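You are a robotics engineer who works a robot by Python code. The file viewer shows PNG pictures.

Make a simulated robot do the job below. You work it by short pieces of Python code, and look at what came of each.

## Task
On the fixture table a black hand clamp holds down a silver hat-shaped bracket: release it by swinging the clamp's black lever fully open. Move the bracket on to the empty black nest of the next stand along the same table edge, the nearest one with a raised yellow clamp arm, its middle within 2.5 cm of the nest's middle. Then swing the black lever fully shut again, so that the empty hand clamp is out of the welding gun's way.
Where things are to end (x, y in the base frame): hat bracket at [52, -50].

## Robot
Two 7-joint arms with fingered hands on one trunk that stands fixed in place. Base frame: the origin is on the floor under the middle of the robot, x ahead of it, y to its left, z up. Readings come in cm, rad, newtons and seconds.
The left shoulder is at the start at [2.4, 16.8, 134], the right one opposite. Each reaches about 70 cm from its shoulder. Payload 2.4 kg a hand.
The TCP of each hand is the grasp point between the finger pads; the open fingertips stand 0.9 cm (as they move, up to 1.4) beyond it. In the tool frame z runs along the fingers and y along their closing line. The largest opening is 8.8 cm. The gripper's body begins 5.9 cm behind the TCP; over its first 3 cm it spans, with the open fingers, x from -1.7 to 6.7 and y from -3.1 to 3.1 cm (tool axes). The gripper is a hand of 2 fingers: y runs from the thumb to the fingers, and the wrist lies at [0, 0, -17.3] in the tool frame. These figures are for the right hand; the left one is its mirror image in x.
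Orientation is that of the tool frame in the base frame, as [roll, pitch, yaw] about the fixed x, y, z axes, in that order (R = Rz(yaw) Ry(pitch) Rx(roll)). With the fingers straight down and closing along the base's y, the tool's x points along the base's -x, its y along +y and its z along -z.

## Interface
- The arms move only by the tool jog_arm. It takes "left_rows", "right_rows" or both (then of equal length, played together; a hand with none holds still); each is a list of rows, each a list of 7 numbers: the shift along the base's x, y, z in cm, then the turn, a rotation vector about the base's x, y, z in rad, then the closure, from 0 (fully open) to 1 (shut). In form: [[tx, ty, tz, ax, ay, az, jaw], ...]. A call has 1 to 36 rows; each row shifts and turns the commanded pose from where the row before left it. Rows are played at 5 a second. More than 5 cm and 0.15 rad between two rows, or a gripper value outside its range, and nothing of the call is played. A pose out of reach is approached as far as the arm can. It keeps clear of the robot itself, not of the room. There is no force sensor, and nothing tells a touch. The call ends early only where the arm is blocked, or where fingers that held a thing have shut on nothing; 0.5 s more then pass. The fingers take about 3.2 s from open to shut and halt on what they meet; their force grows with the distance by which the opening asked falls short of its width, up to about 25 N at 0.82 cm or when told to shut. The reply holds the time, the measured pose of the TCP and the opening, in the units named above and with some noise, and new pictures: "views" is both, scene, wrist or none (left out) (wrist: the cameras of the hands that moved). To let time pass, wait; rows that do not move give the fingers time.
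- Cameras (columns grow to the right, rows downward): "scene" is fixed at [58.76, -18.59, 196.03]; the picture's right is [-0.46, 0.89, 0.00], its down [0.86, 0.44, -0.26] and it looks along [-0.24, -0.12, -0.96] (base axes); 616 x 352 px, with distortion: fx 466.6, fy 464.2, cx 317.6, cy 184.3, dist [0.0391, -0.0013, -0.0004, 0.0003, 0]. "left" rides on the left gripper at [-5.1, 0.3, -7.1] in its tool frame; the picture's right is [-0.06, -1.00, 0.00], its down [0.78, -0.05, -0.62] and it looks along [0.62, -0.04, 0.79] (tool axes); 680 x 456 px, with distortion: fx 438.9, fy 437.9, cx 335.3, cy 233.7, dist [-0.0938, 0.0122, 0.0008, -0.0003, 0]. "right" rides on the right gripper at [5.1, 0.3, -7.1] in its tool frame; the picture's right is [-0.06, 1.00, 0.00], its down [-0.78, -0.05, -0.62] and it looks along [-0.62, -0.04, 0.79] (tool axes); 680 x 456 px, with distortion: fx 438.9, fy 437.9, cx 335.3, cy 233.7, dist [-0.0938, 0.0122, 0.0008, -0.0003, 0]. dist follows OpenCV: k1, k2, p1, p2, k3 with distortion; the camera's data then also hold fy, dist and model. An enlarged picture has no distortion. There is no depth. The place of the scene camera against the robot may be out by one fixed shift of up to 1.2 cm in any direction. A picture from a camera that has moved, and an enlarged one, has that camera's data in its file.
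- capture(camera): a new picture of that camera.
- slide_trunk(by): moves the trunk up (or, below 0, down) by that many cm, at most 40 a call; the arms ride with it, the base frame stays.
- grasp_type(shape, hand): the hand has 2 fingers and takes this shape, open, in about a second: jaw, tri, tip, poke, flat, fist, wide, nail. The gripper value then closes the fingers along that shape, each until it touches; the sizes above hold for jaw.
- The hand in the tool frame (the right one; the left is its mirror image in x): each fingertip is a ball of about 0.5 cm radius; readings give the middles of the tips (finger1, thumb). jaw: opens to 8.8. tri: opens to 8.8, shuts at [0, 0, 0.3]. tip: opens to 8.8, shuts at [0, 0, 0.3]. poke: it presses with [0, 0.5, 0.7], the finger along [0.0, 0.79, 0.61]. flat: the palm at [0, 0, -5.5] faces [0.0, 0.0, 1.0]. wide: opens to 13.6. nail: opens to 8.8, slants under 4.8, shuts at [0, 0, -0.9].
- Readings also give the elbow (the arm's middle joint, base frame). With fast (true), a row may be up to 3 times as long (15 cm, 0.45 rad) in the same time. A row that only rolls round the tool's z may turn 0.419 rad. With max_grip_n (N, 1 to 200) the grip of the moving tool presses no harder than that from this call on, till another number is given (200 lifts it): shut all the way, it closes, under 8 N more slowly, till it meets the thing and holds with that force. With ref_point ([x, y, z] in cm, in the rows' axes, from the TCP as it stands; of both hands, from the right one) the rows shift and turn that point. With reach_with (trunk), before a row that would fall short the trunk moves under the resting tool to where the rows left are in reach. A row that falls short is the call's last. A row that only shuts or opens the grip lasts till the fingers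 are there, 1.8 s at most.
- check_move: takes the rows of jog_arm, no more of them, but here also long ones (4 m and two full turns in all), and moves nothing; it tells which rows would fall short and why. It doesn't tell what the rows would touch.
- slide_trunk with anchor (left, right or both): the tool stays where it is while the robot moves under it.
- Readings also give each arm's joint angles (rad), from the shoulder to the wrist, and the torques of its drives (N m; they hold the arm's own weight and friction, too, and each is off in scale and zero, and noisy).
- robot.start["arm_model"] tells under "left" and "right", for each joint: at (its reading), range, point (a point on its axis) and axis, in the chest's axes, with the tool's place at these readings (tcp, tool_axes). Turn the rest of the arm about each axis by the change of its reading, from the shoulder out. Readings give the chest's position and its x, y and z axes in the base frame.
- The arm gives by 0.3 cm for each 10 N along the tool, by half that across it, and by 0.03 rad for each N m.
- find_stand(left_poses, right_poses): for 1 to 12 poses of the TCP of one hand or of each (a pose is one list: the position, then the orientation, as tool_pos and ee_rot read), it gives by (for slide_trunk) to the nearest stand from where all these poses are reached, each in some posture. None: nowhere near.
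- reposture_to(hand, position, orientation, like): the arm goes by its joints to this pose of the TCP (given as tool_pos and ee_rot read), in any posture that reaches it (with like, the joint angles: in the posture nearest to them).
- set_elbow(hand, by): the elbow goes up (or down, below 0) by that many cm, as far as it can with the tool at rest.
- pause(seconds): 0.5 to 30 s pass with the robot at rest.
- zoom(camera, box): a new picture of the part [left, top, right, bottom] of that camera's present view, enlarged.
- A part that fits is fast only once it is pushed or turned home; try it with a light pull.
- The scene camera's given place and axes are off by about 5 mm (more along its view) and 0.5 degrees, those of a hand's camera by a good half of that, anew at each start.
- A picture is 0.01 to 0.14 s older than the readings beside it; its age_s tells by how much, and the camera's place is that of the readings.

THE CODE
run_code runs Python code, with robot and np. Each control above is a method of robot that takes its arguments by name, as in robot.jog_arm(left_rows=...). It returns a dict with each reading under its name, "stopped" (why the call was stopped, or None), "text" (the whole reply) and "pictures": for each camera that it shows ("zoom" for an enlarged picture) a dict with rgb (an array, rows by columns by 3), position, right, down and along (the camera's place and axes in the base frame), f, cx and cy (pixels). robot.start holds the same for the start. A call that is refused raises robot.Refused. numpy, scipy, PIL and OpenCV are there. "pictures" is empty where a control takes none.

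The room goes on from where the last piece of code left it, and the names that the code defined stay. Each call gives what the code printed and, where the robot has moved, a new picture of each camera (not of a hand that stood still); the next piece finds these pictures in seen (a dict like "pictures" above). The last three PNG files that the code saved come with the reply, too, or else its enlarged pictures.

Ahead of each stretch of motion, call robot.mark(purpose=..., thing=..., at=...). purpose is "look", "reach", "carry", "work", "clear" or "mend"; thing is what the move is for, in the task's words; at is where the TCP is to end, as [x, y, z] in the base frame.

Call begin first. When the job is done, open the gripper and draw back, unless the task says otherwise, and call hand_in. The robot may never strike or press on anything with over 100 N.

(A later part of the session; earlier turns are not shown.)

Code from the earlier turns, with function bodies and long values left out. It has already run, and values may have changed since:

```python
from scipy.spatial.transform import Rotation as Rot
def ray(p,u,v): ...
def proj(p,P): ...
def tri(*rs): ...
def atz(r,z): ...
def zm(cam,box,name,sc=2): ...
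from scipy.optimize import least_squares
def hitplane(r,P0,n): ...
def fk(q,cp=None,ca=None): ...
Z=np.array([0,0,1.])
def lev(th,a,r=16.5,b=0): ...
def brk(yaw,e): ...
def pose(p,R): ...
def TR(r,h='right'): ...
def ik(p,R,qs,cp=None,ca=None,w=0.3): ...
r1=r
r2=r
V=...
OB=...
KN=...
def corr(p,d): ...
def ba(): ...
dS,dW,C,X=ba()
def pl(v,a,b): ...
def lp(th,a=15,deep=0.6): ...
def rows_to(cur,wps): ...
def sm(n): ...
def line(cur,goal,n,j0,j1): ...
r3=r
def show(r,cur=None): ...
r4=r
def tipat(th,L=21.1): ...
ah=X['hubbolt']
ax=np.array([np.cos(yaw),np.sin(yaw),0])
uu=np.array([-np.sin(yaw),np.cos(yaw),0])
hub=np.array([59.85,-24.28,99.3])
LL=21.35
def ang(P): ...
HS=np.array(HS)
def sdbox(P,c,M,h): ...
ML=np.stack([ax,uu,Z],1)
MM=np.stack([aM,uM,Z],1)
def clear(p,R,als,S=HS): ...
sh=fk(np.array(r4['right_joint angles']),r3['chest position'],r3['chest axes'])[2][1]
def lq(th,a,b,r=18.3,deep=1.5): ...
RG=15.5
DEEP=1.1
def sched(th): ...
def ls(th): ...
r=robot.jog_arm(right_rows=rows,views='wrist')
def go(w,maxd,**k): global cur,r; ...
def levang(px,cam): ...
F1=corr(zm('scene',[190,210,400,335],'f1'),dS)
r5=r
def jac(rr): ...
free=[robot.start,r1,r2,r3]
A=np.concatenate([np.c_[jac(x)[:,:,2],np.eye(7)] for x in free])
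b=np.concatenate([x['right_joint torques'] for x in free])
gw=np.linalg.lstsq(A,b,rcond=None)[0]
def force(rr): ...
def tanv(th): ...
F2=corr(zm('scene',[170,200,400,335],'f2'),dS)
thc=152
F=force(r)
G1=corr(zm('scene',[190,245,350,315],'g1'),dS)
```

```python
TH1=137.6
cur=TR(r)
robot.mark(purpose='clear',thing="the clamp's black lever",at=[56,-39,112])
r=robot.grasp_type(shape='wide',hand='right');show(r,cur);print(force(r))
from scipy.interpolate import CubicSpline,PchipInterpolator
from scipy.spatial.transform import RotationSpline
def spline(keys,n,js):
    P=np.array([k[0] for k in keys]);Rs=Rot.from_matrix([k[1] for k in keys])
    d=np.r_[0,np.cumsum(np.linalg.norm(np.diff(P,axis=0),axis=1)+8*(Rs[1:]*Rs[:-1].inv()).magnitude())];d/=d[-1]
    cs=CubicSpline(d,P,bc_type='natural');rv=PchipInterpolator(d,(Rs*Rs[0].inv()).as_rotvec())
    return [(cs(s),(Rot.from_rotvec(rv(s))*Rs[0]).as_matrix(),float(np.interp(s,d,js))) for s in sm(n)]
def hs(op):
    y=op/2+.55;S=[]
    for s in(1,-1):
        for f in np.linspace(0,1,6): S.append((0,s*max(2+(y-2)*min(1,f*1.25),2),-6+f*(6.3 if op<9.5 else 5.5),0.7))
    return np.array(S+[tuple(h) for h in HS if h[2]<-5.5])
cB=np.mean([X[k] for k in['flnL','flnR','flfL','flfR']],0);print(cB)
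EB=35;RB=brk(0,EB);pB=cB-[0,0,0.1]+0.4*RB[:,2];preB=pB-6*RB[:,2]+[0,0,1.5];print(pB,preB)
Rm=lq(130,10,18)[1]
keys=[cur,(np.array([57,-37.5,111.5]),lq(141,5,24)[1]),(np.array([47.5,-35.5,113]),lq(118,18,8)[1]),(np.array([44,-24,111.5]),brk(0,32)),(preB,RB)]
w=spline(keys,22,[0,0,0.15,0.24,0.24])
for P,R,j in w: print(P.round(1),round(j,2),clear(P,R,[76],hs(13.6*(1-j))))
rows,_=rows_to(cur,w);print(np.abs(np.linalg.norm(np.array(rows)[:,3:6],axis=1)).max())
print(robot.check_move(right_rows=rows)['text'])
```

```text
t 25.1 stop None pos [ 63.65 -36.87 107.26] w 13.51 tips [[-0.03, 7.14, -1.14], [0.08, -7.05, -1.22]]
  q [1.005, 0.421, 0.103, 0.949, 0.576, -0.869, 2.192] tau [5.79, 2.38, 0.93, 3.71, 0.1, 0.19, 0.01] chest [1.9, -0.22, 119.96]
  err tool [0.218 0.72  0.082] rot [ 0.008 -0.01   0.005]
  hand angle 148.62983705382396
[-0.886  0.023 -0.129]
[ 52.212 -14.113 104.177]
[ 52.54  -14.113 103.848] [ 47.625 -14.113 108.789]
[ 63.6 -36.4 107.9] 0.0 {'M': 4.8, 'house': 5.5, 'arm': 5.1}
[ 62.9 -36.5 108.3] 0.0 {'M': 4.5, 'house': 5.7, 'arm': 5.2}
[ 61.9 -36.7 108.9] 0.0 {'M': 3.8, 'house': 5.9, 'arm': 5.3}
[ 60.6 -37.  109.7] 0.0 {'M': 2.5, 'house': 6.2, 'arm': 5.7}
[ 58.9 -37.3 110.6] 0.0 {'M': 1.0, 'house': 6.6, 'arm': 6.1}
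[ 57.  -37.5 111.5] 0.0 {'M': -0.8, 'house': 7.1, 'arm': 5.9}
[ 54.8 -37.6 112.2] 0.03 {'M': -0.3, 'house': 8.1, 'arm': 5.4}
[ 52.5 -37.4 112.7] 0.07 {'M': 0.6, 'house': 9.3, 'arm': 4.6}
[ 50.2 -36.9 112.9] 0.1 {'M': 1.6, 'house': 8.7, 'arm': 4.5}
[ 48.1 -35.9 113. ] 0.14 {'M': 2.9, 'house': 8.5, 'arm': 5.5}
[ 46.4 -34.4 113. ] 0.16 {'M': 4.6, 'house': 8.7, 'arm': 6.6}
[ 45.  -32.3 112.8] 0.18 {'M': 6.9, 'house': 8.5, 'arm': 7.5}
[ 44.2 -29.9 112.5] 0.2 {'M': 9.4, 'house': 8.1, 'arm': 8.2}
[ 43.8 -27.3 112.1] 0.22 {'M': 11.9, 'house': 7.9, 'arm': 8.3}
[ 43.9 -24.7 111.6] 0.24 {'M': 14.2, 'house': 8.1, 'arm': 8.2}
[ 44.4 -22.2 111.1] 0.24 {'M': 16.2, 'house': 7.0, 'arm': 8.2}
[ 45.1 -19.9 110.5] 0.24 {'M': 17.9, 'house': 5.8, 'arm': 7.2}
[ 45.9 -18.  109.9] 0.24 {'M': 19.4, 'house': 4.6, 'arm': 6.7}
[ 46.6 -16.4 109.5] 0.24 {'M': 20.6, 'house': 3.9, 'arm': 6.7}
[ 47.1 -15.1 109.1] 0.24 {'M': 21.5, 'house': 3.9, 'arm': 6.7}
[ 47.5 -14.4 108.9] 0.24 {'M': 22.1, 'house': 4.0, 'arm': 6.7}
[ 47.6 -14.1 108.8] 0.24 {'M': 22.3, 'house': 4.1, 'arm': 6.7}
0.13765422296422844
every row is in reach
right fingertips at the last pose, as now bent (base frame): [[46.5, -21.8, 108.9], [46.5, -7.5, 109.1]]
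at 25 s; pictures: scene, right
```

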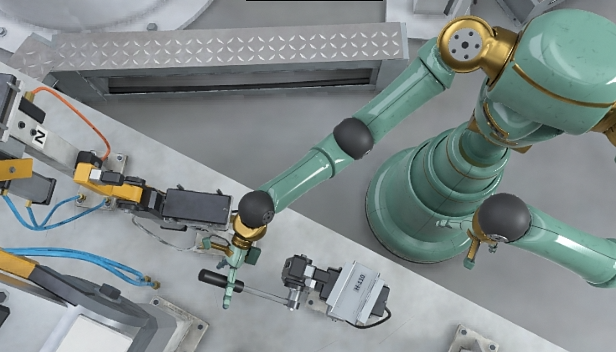

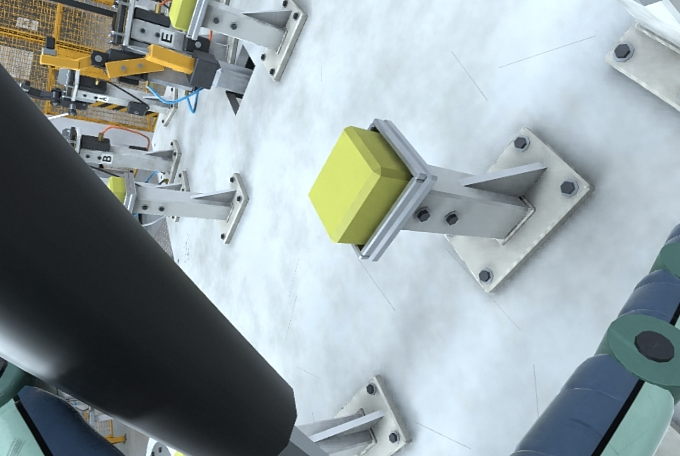

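```python
cur=TR(r)
def clev(p,R,th,S):
    P=p+S[:,:3]@R.T;d=(tipat(th,1)-hub);s=np.clip((P-hub)@d,0,LL-0.5)
    return round(float((np.linalg.norm(P-hub-s[:,None]*d,axis=1)-1.1-S[:,3]).min()),1)
keys=[cur,(np.array([58,-36.2,113.5]),lq(138,6,24)[1]),(np.array([48,-34.5,116]),lq(116,18,8)[1]),(np.array([44,-24,113]),brk(0,32)),(preB,RB)]
w=spline(keys,23,[0,0.03,0.18,0.24,0.24])
ok=True
for i,(P,R,j) in enumerate(w):
    S=hs(13.6*(1-j));c=clear(P,R,[76],S);cl=clev(P,R,TH1,S);print(P.round(1),round(j,2),c,cl)
    ok&=min(c.values())>2 and (cl>0 or i<1)
rows,_=rows_to(cur,w);t=robot.check_move(right_rows=rows)['text'];print(t,ok)
if ok and t.startswith('every'):
    robot.mark(purpose='reach',thing='hat bracket',at=[float(v) for v in pB])
    go(w,55)
```

```text
[ 63.5 -36.8 107.5] 0.0 {'M': 4.1, 'house': 5.9, 'arm': 5.5} 0.8
[ 63.1 -36.8 108. ] 0.0 {'M': 4.2, 'house': 5.9, 'arm': 5.4} 1.5
[ 62.4 -36.7 108.9] 0.01 {'M': 4.2, 'house': 6.0, 'arm': 5.4} 2.6
[ 61.5 -36.5 110.1] 0.01 {'M': 3.6, 'house': 6.2, 'arm': 5.4} 3.9
[ 60.4 -36.4 111.4] 0.02 {'M': 2.8, 'house': 6.6, 'arm': 5.5} 5.4
[ 58.9 -36.3 112.8] 0.03 {'M': 1.9, 'house': 7.1, 'arm': 5.6} 5.9
[ 57.2 -36.2 114. ] 0.04 {'M': 2.2, 'house': 7.8, 'arm': 5.0} 6.7
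[ 55.  -36.1 115. ] 0.07 {'M': 3.1, 'house': 9.0, 'arm': 4.4} 8.0
[ 52.7 -35.9 115.7] 0.11 {'M': 4.3, 'house': 10.4, 'arm': 3.7} 9.6
[ 50.3 -35.5 116. ] 0.14 {'M': 5.4, 'house': 10.9, 'arm': 3.9} 11.2
[ 48.2 -34.6 116. ] 0.18 {'M': 6.5, 'house': 10.8, 'arm': 5.1} 12.9
[ 46.4 -33.1 115.8] 0.19 {'M': 7.8, 'house': 10.6, 'arm': 6.4} 14.5
[ 45.  -31.1 115.3] 0.2 {'M': 9.6, 'house': 10.1, 'arm': 7.3} 15.8
[ 44.2 -28.7 114.6] 0.22 {'M': 11.6, 'house': 9.3, 'arm': 8.0} 16.7
[ 43.9 -26.2 113.8] 0.23 {'M': 13.6, 'house': 9.0, 'arm': 7.9} 17.2
[ 44.  -23.7 112.9] 0.24 {'M': 15.5, 'house': 8.5, 'arm': 7.9} 17.2
[ 44.5 -21.4 112. ] 0.24 {'M': 17.1, 'house': 7.2, 'arm': 7.9} 16.8
[ 45.2 -19.4 111.1] 0.24 {'M': 18.5, 'house': 5.9, 'arm': 7.1} 16.3
[ 46.  -17.6 110.4] 0.24 {'M': 19.7, 'house': 4.7, 'arm': 6.7} 15.7
[ 46.7 -16.1 109.7] 0.24 {'M': 20.8, 'house': 4.0, 'arm': 6.8} 15.3
[ 47.2 -15.  109.2] 0.24 {'M': 21.6, 'house': 3.9, 'arm': 6.7} 15.0
[ 47.5 -14.4 108.9] 0.24 {'M': 22.1, 'house': 4.0, 'arm': 6.7} 14.8
[ 47.6 -14.1 108.8] 0.24 {'M': 22.3, 'house': 4.1, 'arm': 6.7} 14.7
every row is in reach
right fingertips at the last pose, as now bent (base frame): [[46.7, -21.3, 109.4], [46.6, -7.0, 109.5]] False
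at 25 s; pictures: scene
```

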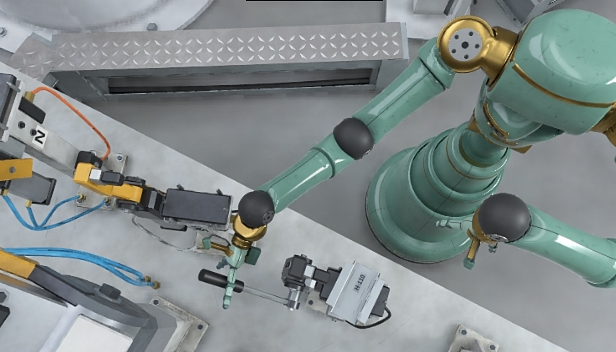

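```python
robot.mark(purpose='reach',thing='hat bracket',at=[float(v) for v in pB])
go(w,55);r6=r;p6,R6=TR(r6)
K1=zm('right',[120,120,560,420],'k1')
K2=zm('scene',[290,230,440,330],'k2')
```

```text
t 29.9 stop None pos [ 47.66 -14.04 108.9 ] w 10.5 tips [[0.04, 5.69, -0.15], [-0.03, -5.73, -0.11]]
  q [0.737, 0.49, -0.482, 2.14, 0.276, -1.642, 2.215] tau [4.57, 1.52, 2.32, 1.58, -0.08, 0.25, 0.05] chest [1.82, -0.1, 119.85]
  err tool [ 0.111 -0.073 -0.034] rot [0.001 0.002 0.001]
  hand angle 38.23675164159621
at 30 s; pictures: scene, right, k1.png, k2.png
```

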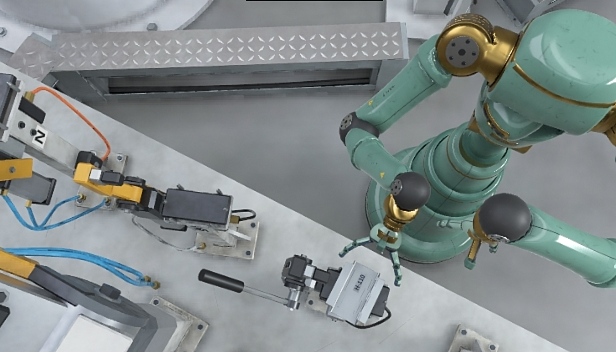

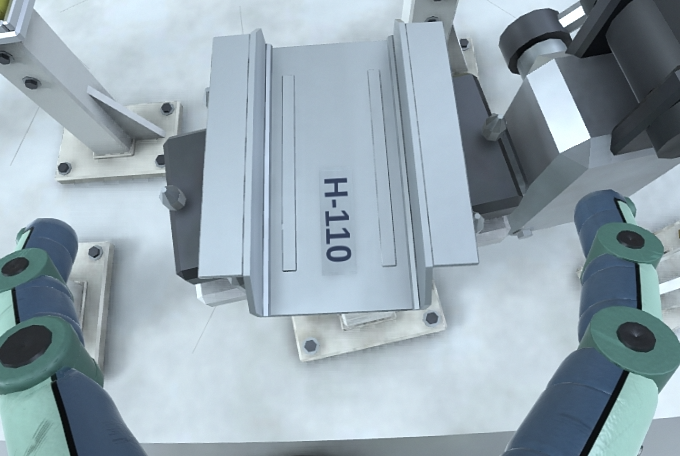

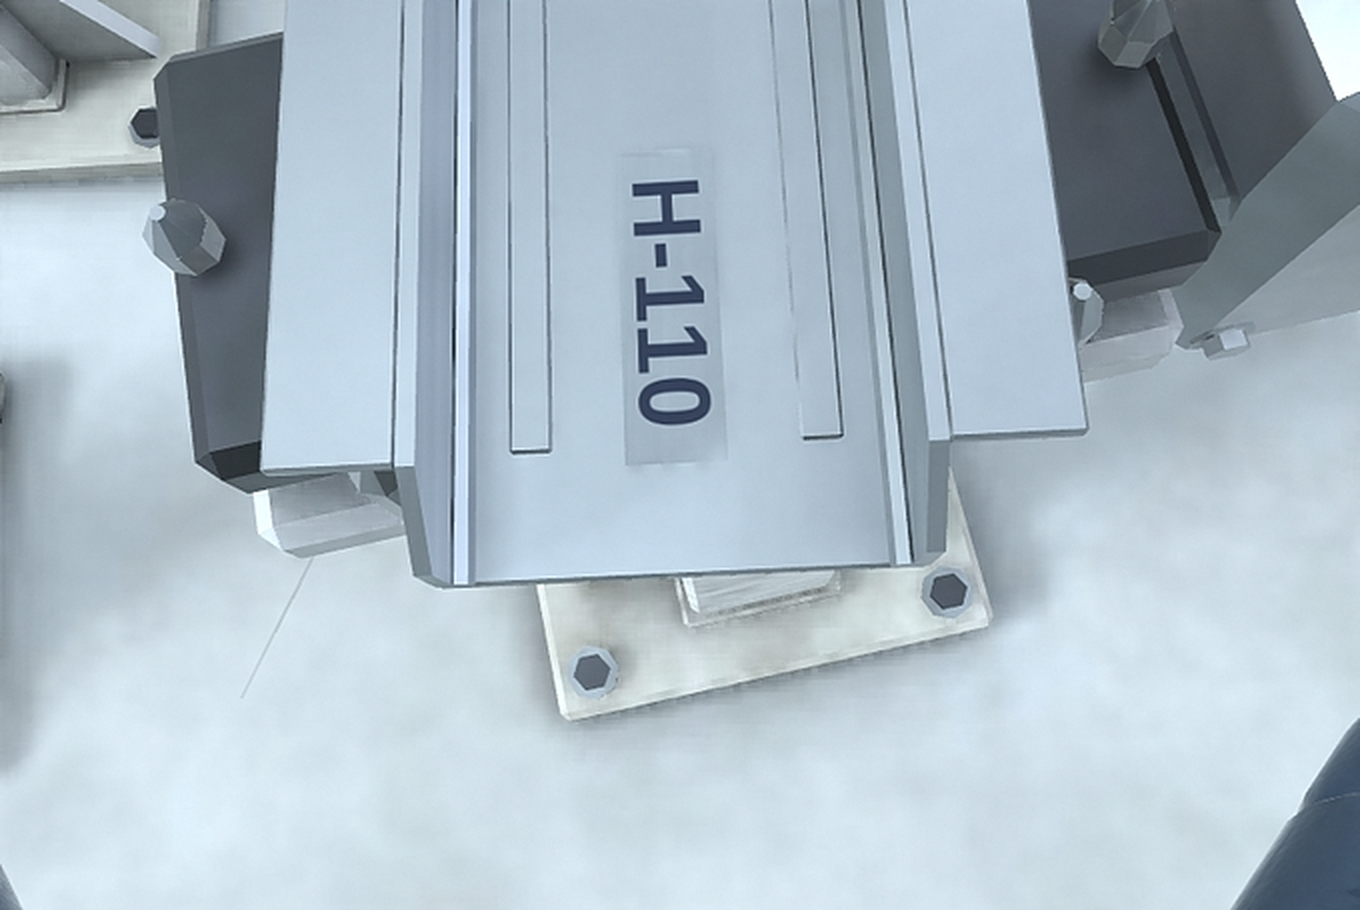

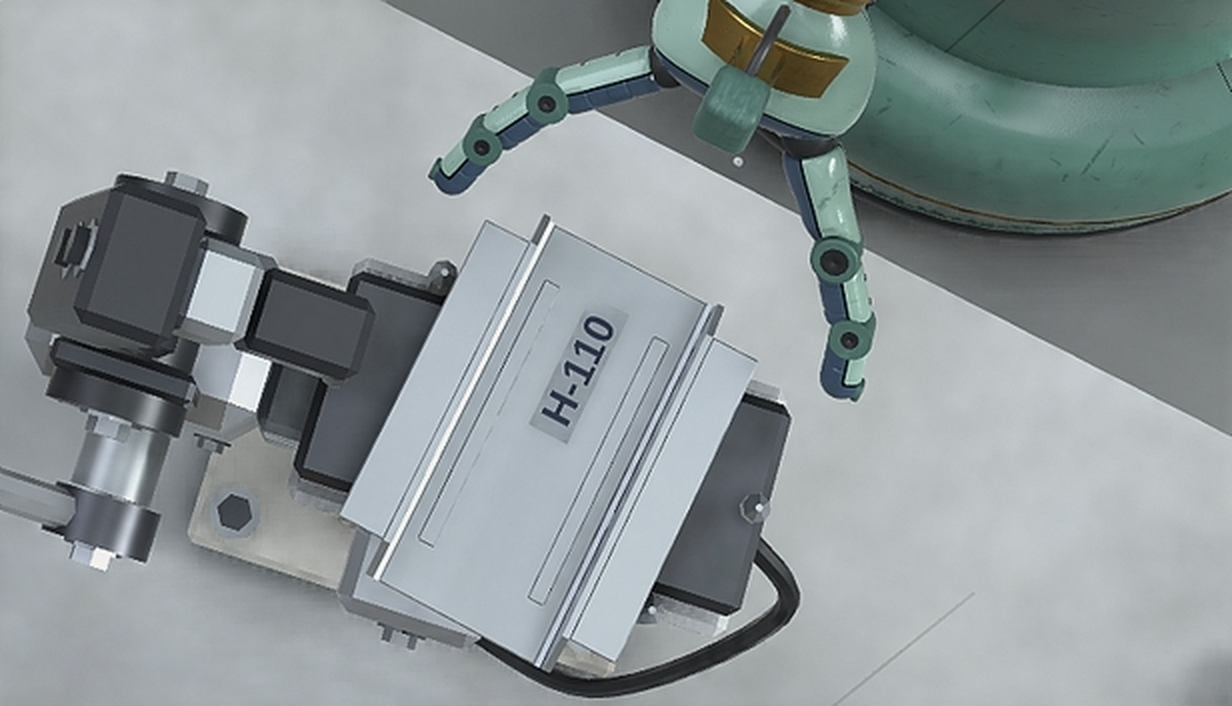

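```python
K3=zm('right',[130,0,550,280],'k3')
V['K1']=(K1,3);V['K2']=(K2,'S');V['K3']=(K3,3);V['W6']=(seen['right'],3)
OB['flnL']['K1']=(1087,429);OB['flnR']['K1']=(262,468);OB['pinLn']['K1']=(1082,291)
OB['pinR']={'A1':(990,431),'K1':(157,213)}
OB['ribn1']={'K2':(544,281),'K1':(842,435)};OB['ribn2']={'K2':(668,343),'K1':(511,452)}
OB['basen1']={'K2':(556,226),'K1':(896,563)}
OB['nestc']={'K2':(788,420),'K1':(197,459)}
ft=np.array(r6['right_fingertips'])
KN+=[('K2',p6+R6@ft[0],(453,175)),('K2',p6+R6@ft[1],(841,379))]
dS,dW,C,X=ba()
for n in OB: print(n,X[n],{v:(proj(C[v],X[n])[0]-px).round(0).tolist() for v,px in OB[n].items()})
for n in ['flfL','flfR']:print(n,proj(C['K3'],X[n]))
for px in [(630,239),(635,336),(15,266),(25,346)]:
    P=hitplane(ray(C['W6'],*px),p6+R6[:,0]*0.7,R6[:,0]);print(px,R6.T@(P-p6))
```

```text
rms 0.3978661057175141 max 1.1002368524534911 scene [-0.048 -0.375 -0.621 -0.001 -0.004 -0.005] hand [ 0.222 -0.214 -0.114  0.001  0.006  0.005]
[[ 0.01   0.008 -0.04  -0.     0.001  0.   ]
 [-0.006 -0.012 -0.     0.    -0.     0.001]
 [ 0.027 -0.023  0.022 -0.     0.001 -0.   ]
 [-0.021  0.018  0.013 -0.    -0.     0.   ]]
tip [ 57.774 -12.686 117.151] {'A1': [-0.0, -0.0], 'B2': [1.0, -0.0], 'C2': [-1.0, -0.0]}
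bolt1 [ 52.373 -15.193 109.705] {'A1': [0.0, 1.0], 'B1': [-0.0, 0.0], 'C1': [1.0, 0.0]}
bolt2 [ 52.014 -13.111 109.711] {'A1': [1.0, 1.0], 'C1': [1.0, 0.0]}
pinLn [ 49.419 -18.753 103.405] {'A1': [-2.0, -0.0], 'A2': [2.0, -2.0], 'C1': [-1.0, -1.0], 'K1': [1.0, -0.0]}
flnL [ 47.69  -18.345 104.183] {'A1': [-1.0, -1.0], 'A2': [0.0, 1.0], 'K1': [-1.0, 1.0]}
flnR [ 47.715  -9.974 104.285] {'A1': [-1.0, 1.0], 'A2': [-1.0, 1.0], 'K1': [-1.0, 1.0]}
flfL [ 56.642 -18.318 104.44 ] {'A1': [-1.0, -1.0], 'B1': [-0.0, -0.0]}
flfR [ 56.676 -10.003 104.268] {'A1': [1.0, 0.0], 'C1': [0.0, 0.0]}
hubbolt [ 50.576 -26.19  105.642] {'A1': [-2.0, 2.0], 'A2': [2.0, -1.0], 'C1': [0.0, 1.0]}
Mpin nL [ 49.929 -54.851 107.224] {'A4': [0.0, 0.0], 'A3': [-0.0, 0.0]}
Mpin nR [ 47.181 -47.321 107.229] {'A4': [-1.0, -0.0], 'A3': [1.0, -0.0]}
Mpin L [ 53.938 -55.627 106.879] {'A4': [1.0, 1.0], 'A3': [-1.0, 0.0]}
Mpin R [ 49.929 -44.186 106.704] {'A4': [2.0, 1.0], 'A3': [-2.0, 1.0]}
Mpin fL [ 56.487 -52.462 107.192] {'A4': [1.0, 0.0], 'A3': [-1.0, 0.0]}
Mpin fR [ 53.769 -44.934 107.241] {'A4': [-0.0, -0.0], 'A3': [0.0, -0.0]}
pinR [ 51.14   -8.147 103.148] {'A1': [1.0, -0.0], 'K1': [0.0, -0.0]}
ribn1 [ 48.22  -16.105 102.162] {'K2': [-0.0, -0.0], 'K1': [-0.0, -0.0]}
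ribn2 [ 48.183 -12.228 102.367] {'K2': [0.0, 0.0], 'K1': [0.0, -0.0]}
basen1 [ 46.672 -16.546 102.434] {'K2': [-1.0, -2.0], 'K1': [-1.0, -0.0]}
nestc [ 48.452  -8.237 101.739] {'K2': [2.0, -1.0], 'K1': [1.0, -0.0]}
flfL [[1000.878   76.152]]
flfR [[278.591 137.52 ]]
(630, 239) [ 0.7    4.85  -1.856]
(635, 336) [ 0.7    3.941 -3.658]
(15, 266) [ 0.7   -4.997 -1.697]
(25, 346) [ 0.7   -3.847 -3.367]
at 30 s; pictures: k3.png
```

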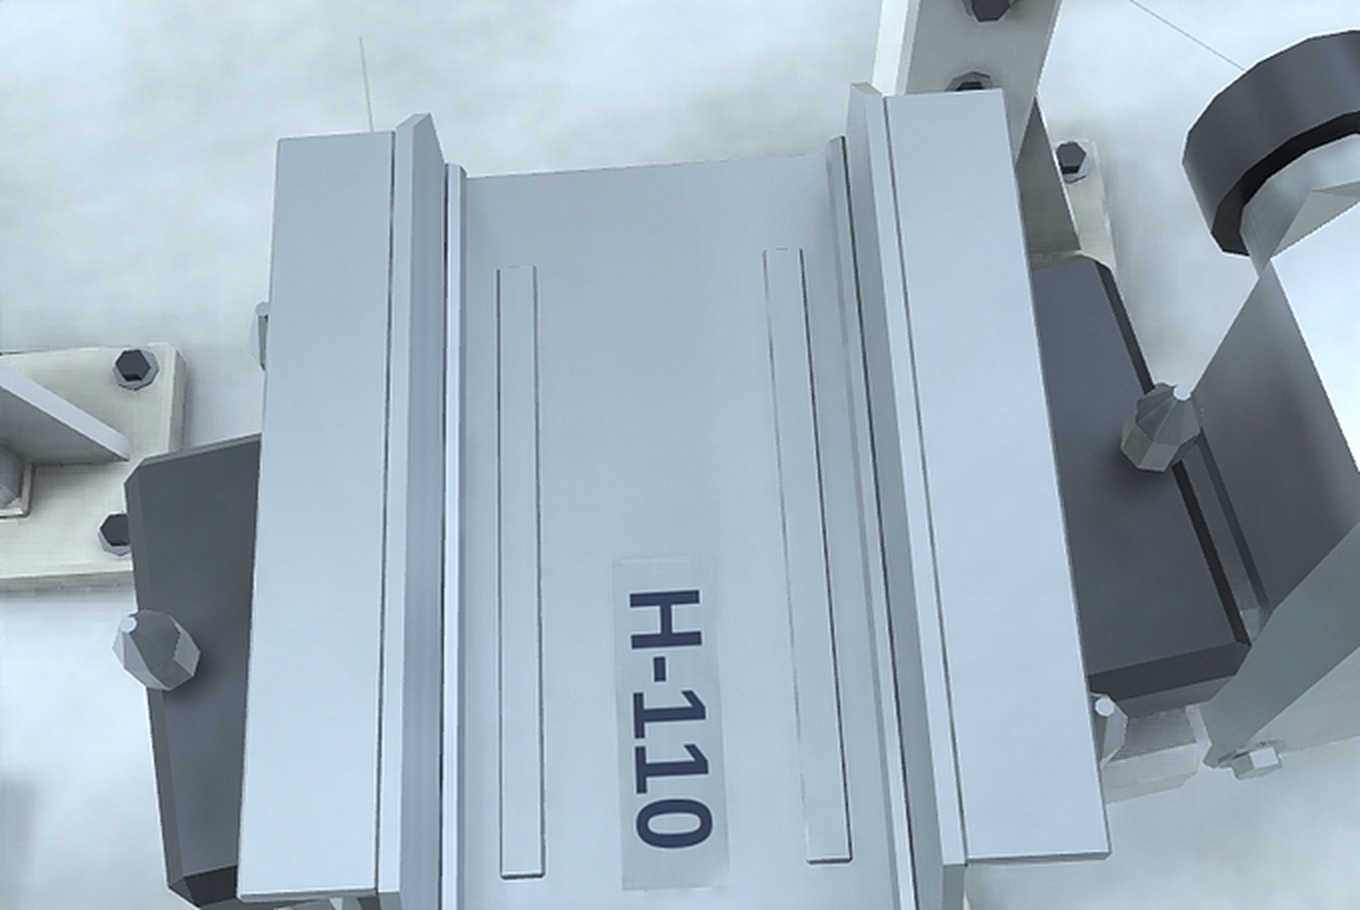

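```python
cB=np.array([52.19,-14.16,104.25])
pB=cB-[0,0,0.08]+0.6*RB[:,2]
robot.mark(purpose='reach',thing='hat bracket',at=[float(v) for v in pB])
off=np.array([0,0.04,0.05])
w=line(cur,(pB-off,RB),8,0.24,0.33)
go(w+[(pB-off,RB,1.0)],9,max_grip_n=15);print(force(r));r7=r;p7,R7=TR(r7)
L1=corr(zm('scene',[300,240,420,330],'l1'),dS)
```

```text
t 32.7 stop None pos [ 52.6  -14.07 103.91] w 8.1 tips [[0.02, 4.56, 0.39], [-0.01, -4.29, 0.35]]
  q [0.721, 0.454, -0.534, 1.869, 0.216, -1.377, 2.187] tau [3.4, 1.62, 1.17, 0.4, 0.17, -0.65, 0.05] chest [1.65, 0.07, 119.93]
  err tool [ 0.064 -0.13  -0.144] rot [-0.003  0.007  0.002]
  hand angle 22.1858279254627
[-0.035 -1.2   -4.688]
at 33 s; pictures: scene, right, l1.png
```

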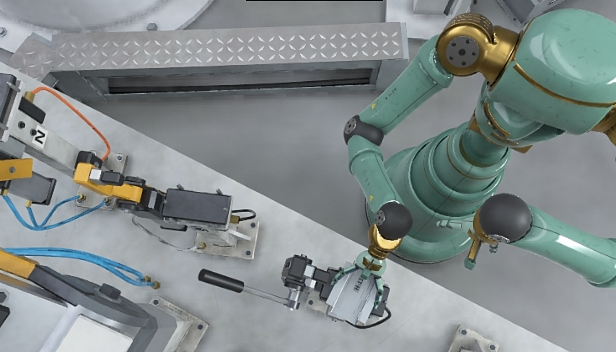

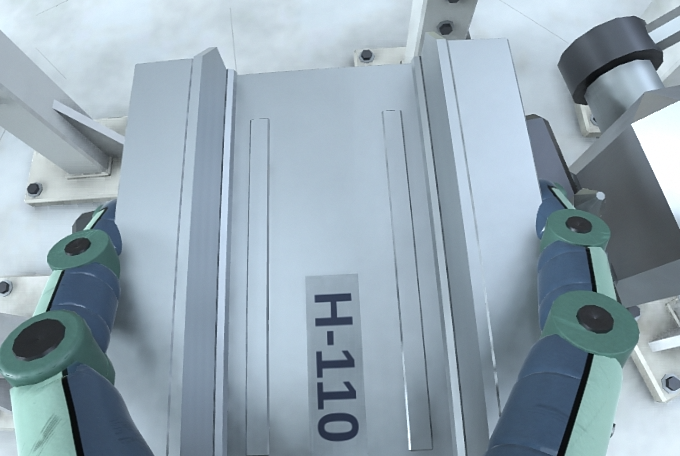

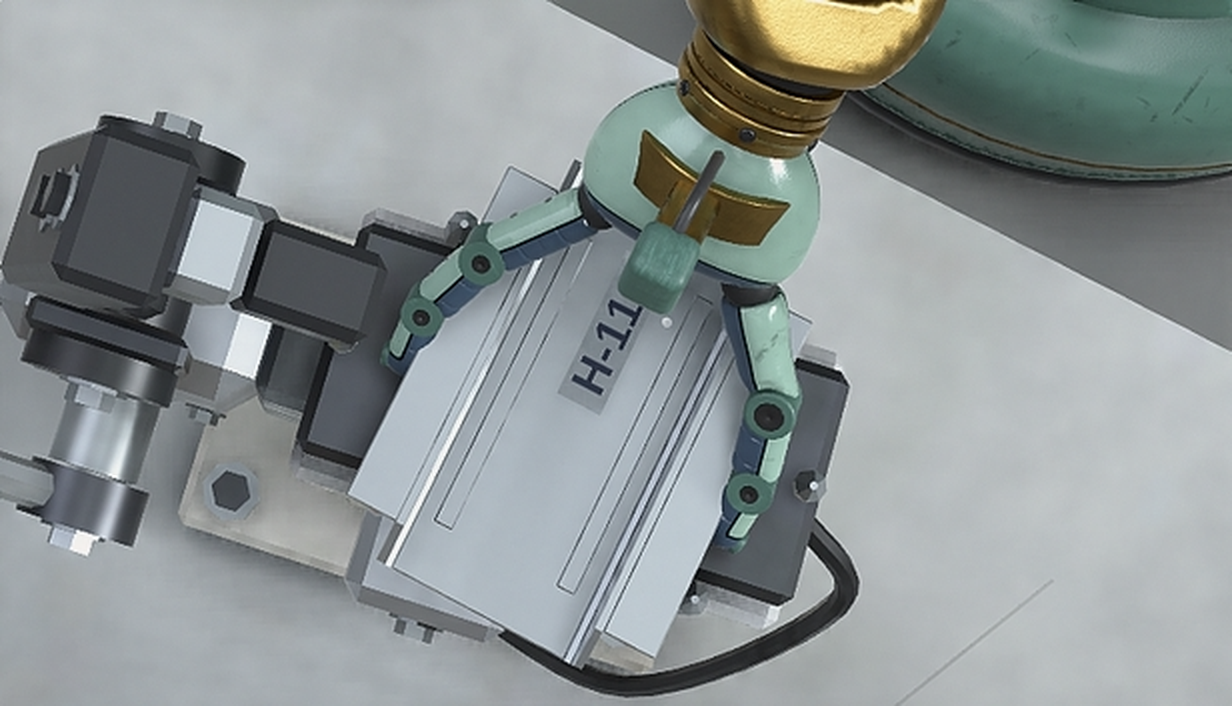

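```python
cM=np.mean([X[k] for k in X if k.startswith('Mpin')],0);print(cM)
d=X['Mpin nR']+X['Mpin fR']+X['Mpin R']-X['Mpin nL']-X['Mpin fL']-X['Mpin L'];print(np.degrees(np.arctan2(d[1],d[0]))-90)
robot.mark(purpose='carry',thing='hat bracket',at=[52.3,-49.8,107.6])
go(line(cur,(cur[0]+[0,0,3.5],RB),5,1,1),4);print(force(r));r8=r;p8,R8=TR(r8)
L2=corr(zm('scene',[300,240,420,330],'l2'),dS)
```

```text
[ 51.872 -49.897 107.078]
19.67413278357546
t 33.9 stop None pos [ 52.74 -14.19 107.26] w 8.06 tips [[0.02, 4.56, 0.39], [-0.01, -4.29, 0.35]]
  q [0.796, 0.443, -0.506, 1.892, 0.262, -1.473, 2.159] tau [5.89, 1.08, 3.13, 2.76, -0.17, 0.49, 0.04] chest [1.83, 0.04, 119.96]
  err tool [ 0.02  -0.01   0.057] rot [-0.001  0.005  0.001]
  hand angle 35.493543081358894
[-0.534  0.15   2.966]
at 34 s; pictures: scene, right, l2.png
```

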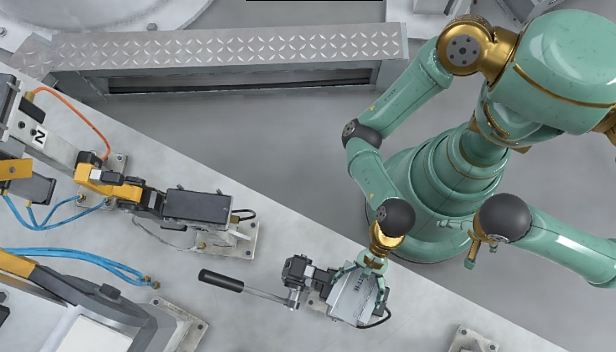

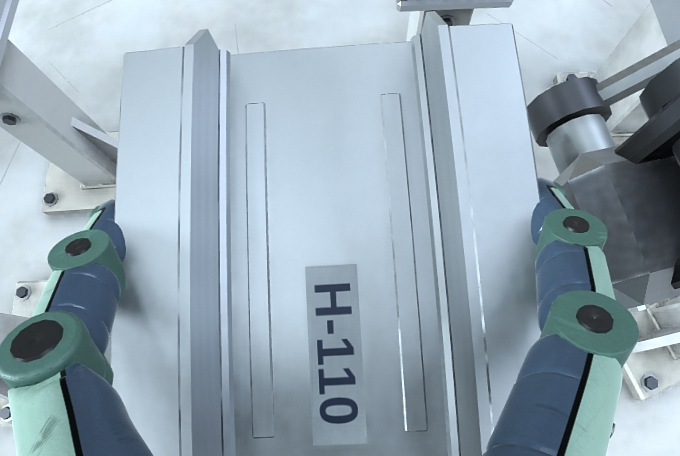

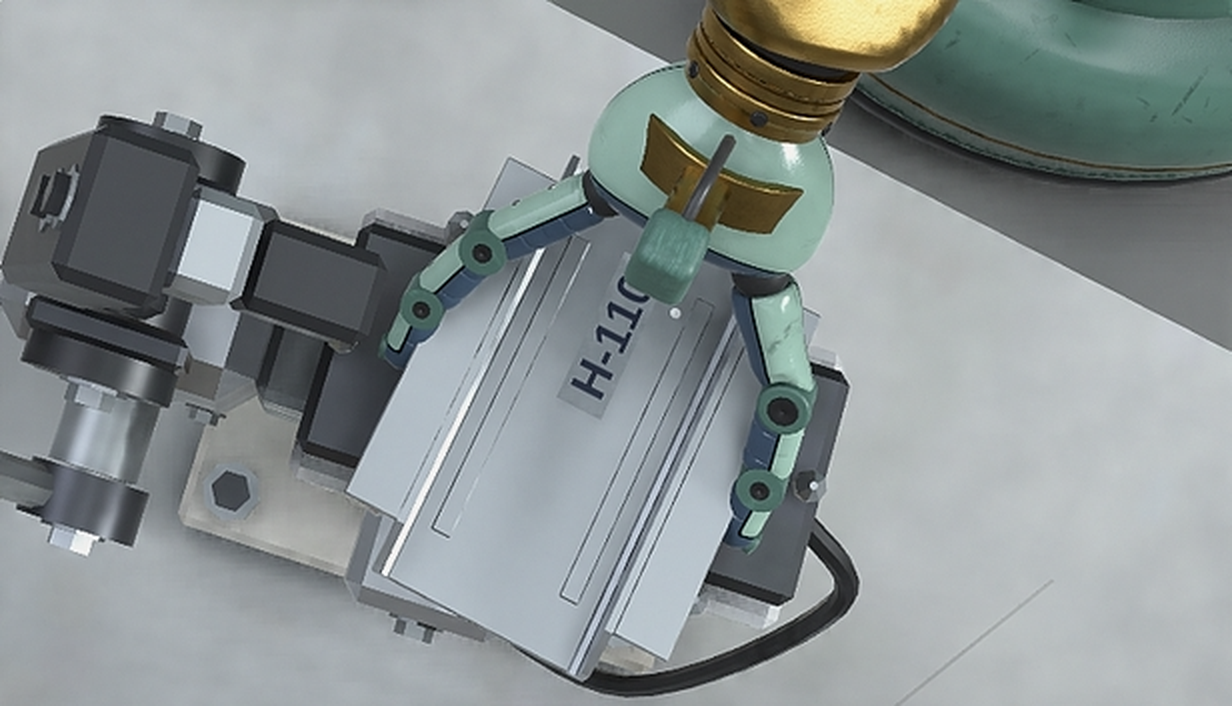

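```python
BM={'nL':(-4.49,-4.17,0),'nR':(-4.49,4.17,0),'fL':(4.49,-4.17,0),'fR':(4.49,4.17,0),'rfL':(4,-1.94,-1.97),'rfR':(4,1.94,-1.97),'rnL':(-4,-1.94,-1.97),'rnR':(-4,1.94,-1.97)}
def bpose(obs,g):
    def f(x):
        R=Rot.from_euler('xyz',x[3:]).as_matrix()
        return np.concatenate([(proj(c,x[:3]+R@np.array(BM[k]))[0]-px) for c,d in obs for k,px in d.items()])
    s=least_squares(f,np.r_[g,0,0,0]);print('bracket',s.x[:3],np.degrees(s.x[3:]),'rms',np.sqrt(np.mean(s.fun**2)).round(1))
    return s.x[:3],Rot.from_euler('xyz',s.x[3:]).as_matrix()
W8=corr(seen['right'],dW)
ow=(W8,{'fR':(124,54),'fL':(512,24),'rfR':(246,104),'rfL':(399,93),'rnR':(253,437),'rnL':(427,430)})
bp,bR=bpose([ow],p8)
bp2,bR2=bpose([ow,(L2,{'nL':(509,157),'nR':(819,315),'fL':(347,492),'fR':(657,658)})],p8)
tb=R8.T@(bp-p8);Rtb=R8.T@bR;print(tb)
```

```text
bracket [ 52.22  -14.277 107.562] [-0.338 -7.809  0.215] rms 0.5
bracket [ 52.254 -14.298 107.565] [-0.063 -7.283  0.177] rms 1.9
[-0.047  0.087 -0.599]
at 34 s; pictures: none, as the robot has not moved
```

```python
BS=np.array([list(tb+Rtb@np.array([x,y,z]))+[0.3] for x in(-5.5,0,5.5) for y,z in[(-4.2,0),(4.2,0),(-2.75,-2.25),(2.75,-2.25)]])
SS=np.r_[hs(8.3),BS]
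YM=18;RM=brk(YM,35)
pM=np.array([cM[0],cM[1],104.25+3.82])-RM@tb;hovM=pM+[0,0,3.8];print(pM)
keys=[cur,(np.array([46,-15.8,109.5]),brk(0,35)),(np.array([41.3,-26,111.5]),brk(2,35)),(np.array([44.5,-40,112.8]),brk(10,35)),(hovM,RM)]
w=spline(keys,28,[1]*5)
cl=[min(list(clear(P,R,[76],SS).values())+[clev(P,R,TH1,SS)]) for P,R,j in w];print(cl)
rows,_=rows_to(cur,w+line((hovM,RM),(pM,RM),3,1,1));t=robot.check_move(right_rows=rows)['text'];print(t)
if min(cl)>1.2 and t.startswith('every'):
    go(w,52);r9=r;p9,R9=TR(r9);W9=corr(seen['right'],dW)
    M1=zm('scene',[130,160,270,250],'m1')
    M2=zm('right',[0,0,680,456],'m2')
```

```text
[ 52.338 -49.654 107.765]
[3.3, 3.3, 3.4, 3.4, 3.5, 3.9, 3.8, 3.3, 2.5, 2.8, 3.9, 4.2, 4.7, 5.1, 5.3, 5.9, 5.3, 4.1, 3.4, 3.2, 3.1, 2.9, 2.6, 2.5, 2.2, 1.9, 1.8, 1.7]
every row is in reach
right fingertips at the last pose, as now bent (base frame): [[54.1, -53.8, 107.5], [51.3, -45.4, 107.5]]
t 40.5 stop None pos [ 52.33 -49.6  111.53] w 8.08 tips [[0.02, 4.56, 0.39], [-0.01, -4.29, 0.35]]
  q [1.204, 0.895, -0.086, 0.665, 1.21, -1.337, 0.642] tau [5.18, 3.27, 2.2, 3.97, 0.31, 0.4, 0.08] chest [1.75, -0.17, 119.91]
  err tool [-0.024 -0.053  0.028] rot [ 0.001 -0.001  0.004]
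  hand angle 152.65545763749734
at 40 s; pictures: scene, right, m1.png, m2.png
```

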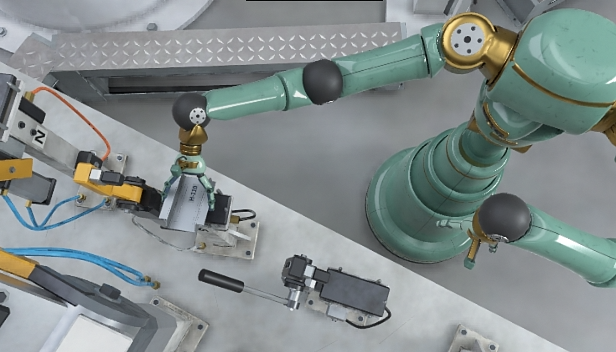

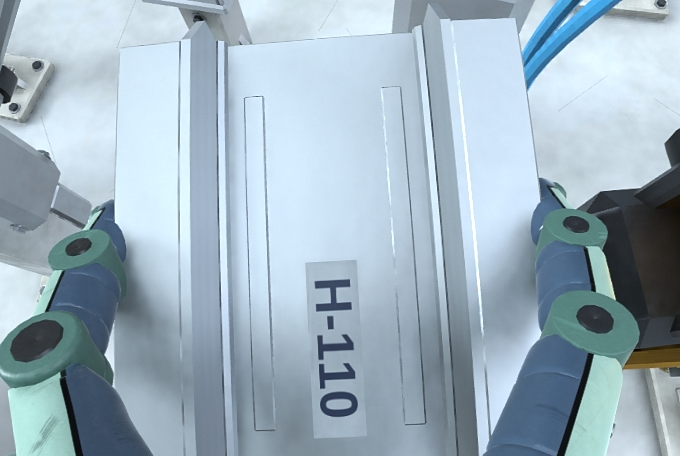

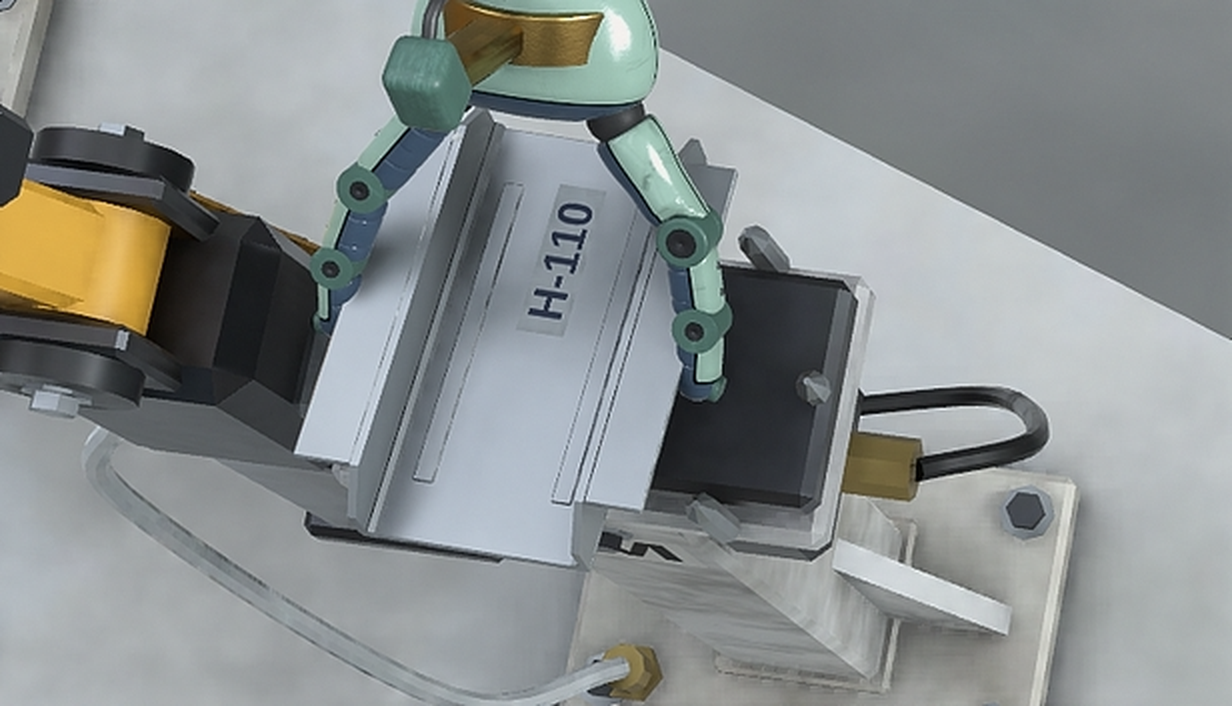

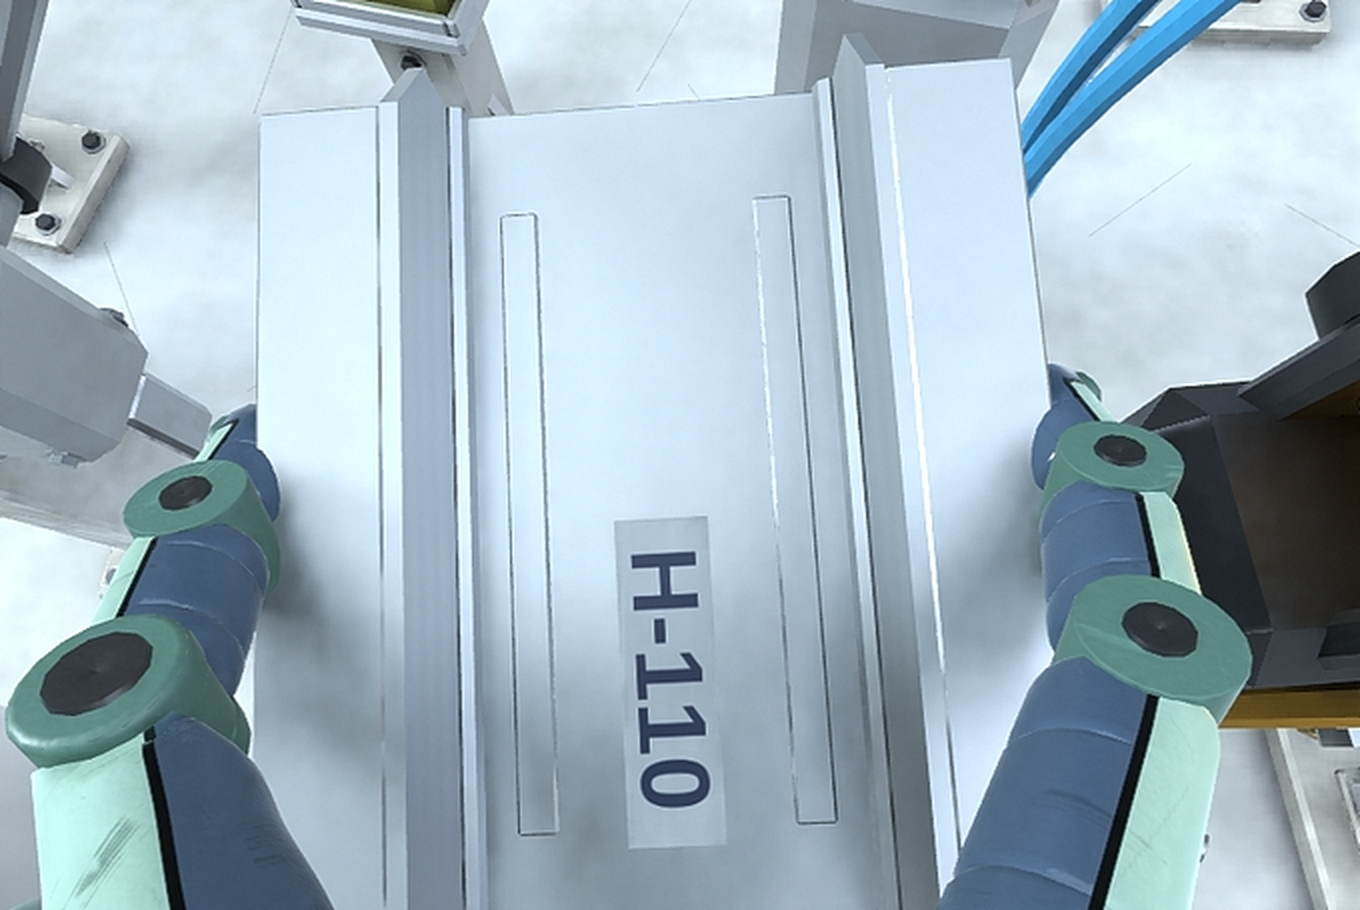

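```python
V['M1']=(M1,'S');V['M2']=(M2,4)
OB['h_fL']={'M1':(295,453),'M2':(1010,59)};OB['h_fR']={'M1':(643,509),'M2':(262,115)}
OB['h_rfL']={'M1':(413,479),'M2':(790,196)};OB['h_rfR']={'M1':(569,504),'M2':(501,215)};OB['h_rnL']={'M1':(504,182),'M2':(836,823)}
dS,dW,C,X=ba()
for n in OB:
    if n[0] in 'hM':print(n,X[n],{v:(proj(C[v],X[n])[0]-px).round(0).tolist() for v,px in OB[n].items()})
cM=np.mean([X[k] for k in X if k.startswith('Mpin')],0);print(cM,X['pinLn'],X['flnL'],X['flfR'])
ow=(C['M2'],{'fR':(262,115),'fL':(1010,59),'rfR':(501,215),'rfL':(790,196),'rnR':(520,835),'rnL':(836,823)})
bp,bR=bpose([ow],p9)
bp,bR=bpose([ow,(C['M1'],{'fL':(295,453),'fR':(643,509),'nR':(737,169),'rfL':(413,479),'rfR':(569,504),'rnL':(504,182)})],p9)
print('offset in nest axes',MM.T@(bp-cM))
```

```text
rms 0.381306117556943 max 1.108354208227418 scene [-0.09  -0.331 -0.63  -0.001 -0.004 -0.004] hand [ 0.222 -0.211 -0.115  0.     0.006  0.005]
[[ 0.011  0.009 -0.04  -0.     0.001  0.   ]
 [-0.007 -0.015 -0.001  0.    -0.     0.001]
 [ 0.026 -0.021  0.024 -0.     0.001 -0.   ]
 [-0.02   0.021  0.011 -0.    -0.     0.   ]
 [-0.002 -0.002  0.002  0.     0.    -0.   ]]
hubbolt [ 50.569 -26.19  105.652] {'A1': [-2.0, 2.0], 'A2': [2.0, -1.0], 'C1': [0.0, 1.0]}
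Mpin nL [ 49.907 -54.83  107.281] {'A4': [0.0, 0.0], 'A3': [-0.0, 0.0]}
Mpin nR [ 47.163 -47.31  107.276] {'A4': [-1.0, -0.0], 'A3': [1.0, -0.0]}
Mpin L [ 53.913 -55.605 106.936] {'A4': [1.0, 1.0], 'A3': [-1.0, 0.0]}
Mpin R [ 49.911 -44.179 106.745] {'A4': [2.0, 1.0], 'A3': [-2.0, 1.0]}
Mpin fL [ 56.462 -52.445 107.242] {'A4': [1.0, 0.0], 'A3': [-1.0, 0.0]}
Mpin fR [ 53.749 -44.926 107.281] {'A4': [-0.0, -0.0], 'A3': [0.0, -0.0]}
h_fL [ 57.324 -52.33  112.62 ] {'M1': [0.0, 0.0], 'M2': [0.0, -0.0]}
h_fR [ 54.759 -44.418 112.596] {'M1': [-2.0, 1.0], 'M2': [-1.0, 1.0]}
h_rfL [ 56.527 -50.272 110.613] {'M1': [0.0, 0.0], 'M2': [0.0, -0.0]}
h_rfR [ 55.314 -46.599 110.667] {'M1': [1.0, -0.0], 'M2': [0.0, -0.0]}
h_rnL [ 49.058 -52.654 109.488] {'M1': [1.0, -1.0], 'M2': [0.0, -1.0]}
[ 51.851 -49.883 107.127] [ 49.411 -18.755 103.413] [ 47.682 -18.348 104.188] [ 56.671 -10.008 104.257]
bracket [ 51.863 -49.736 111.825] [-0.096 -9.897 17.968] rms 1.0
bracket [ 51.853 -49.747 111.828] [ -0.076 -10.053  18.03 ] rms 1.3
offset in nest axes [0.047 0.127 4.701]
at 40 s; pictures: none, as the robot has not moved
```

```python
tb=R9.T@(bp-p9)
for e in [41,39,37,35]:
    RM2=brk(YM,e);pM=np.array([cM[0],cM[1],108.05])-RM2@tb+(cur[0]-p9)*0.5
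    w=line(cur,(pM,RM2),8,1,1);rows,_=rows_to(cur,w);t=robot.check_move(right_rows=rows)['text']
    dd=np.linalg.norm(pM-17.3*RM2[:,2]-sh);print(e,pM,dd,t[:60])
    if t.startswith('every') and dd<51.85:break
robot.mark(purpose='carry',thing='hat bracket',at=[float(v) for v in pM])
go(w,5);print(force(r));r10=r;p10,R10=TR(r10)
N1=corr(zm('scene',[130,160,270,250],'n1'),dS)
N2=corr(zm('right',[0,0,680,456],'n2'),dW)
```

```text
41 [ 52.3   -49.773 107.719] 52.072251893990384 every row is in reach
right fingertips at the last pose, as 
39 [ 52.312 -49.769 107.736] 51.913836258931966 every row is in reach
right fingertips at the last pose, as 
37 [ 52.322 -49.766 107.753] 51.768801254559975 every row is in reach
right fingertips at the last pose, as 
t 42.2 stop None pos [ 52.33 -49.81 107.86] w 8.01 tips [[0.04, 4.57, 0.38], [-0.01, -4.29, 0.35]]
  q [1.159, 0.876, -0.079, 0.602, 1.211, -1.293, 0.574] tau [4.5, 4.42, 1.68, 2.8, 0.19, 0.28, -0.04] chest [1.75, -0.16, 119.91]
  err tool [ 0.082  0.044 -0.07 ] rot [0.    0.001 0.003]
  hand angle 160.26173270000666
[-0.076 -0.028  0.941]
at 42 s; pictures: scene, right, n1.png, n2.png
```

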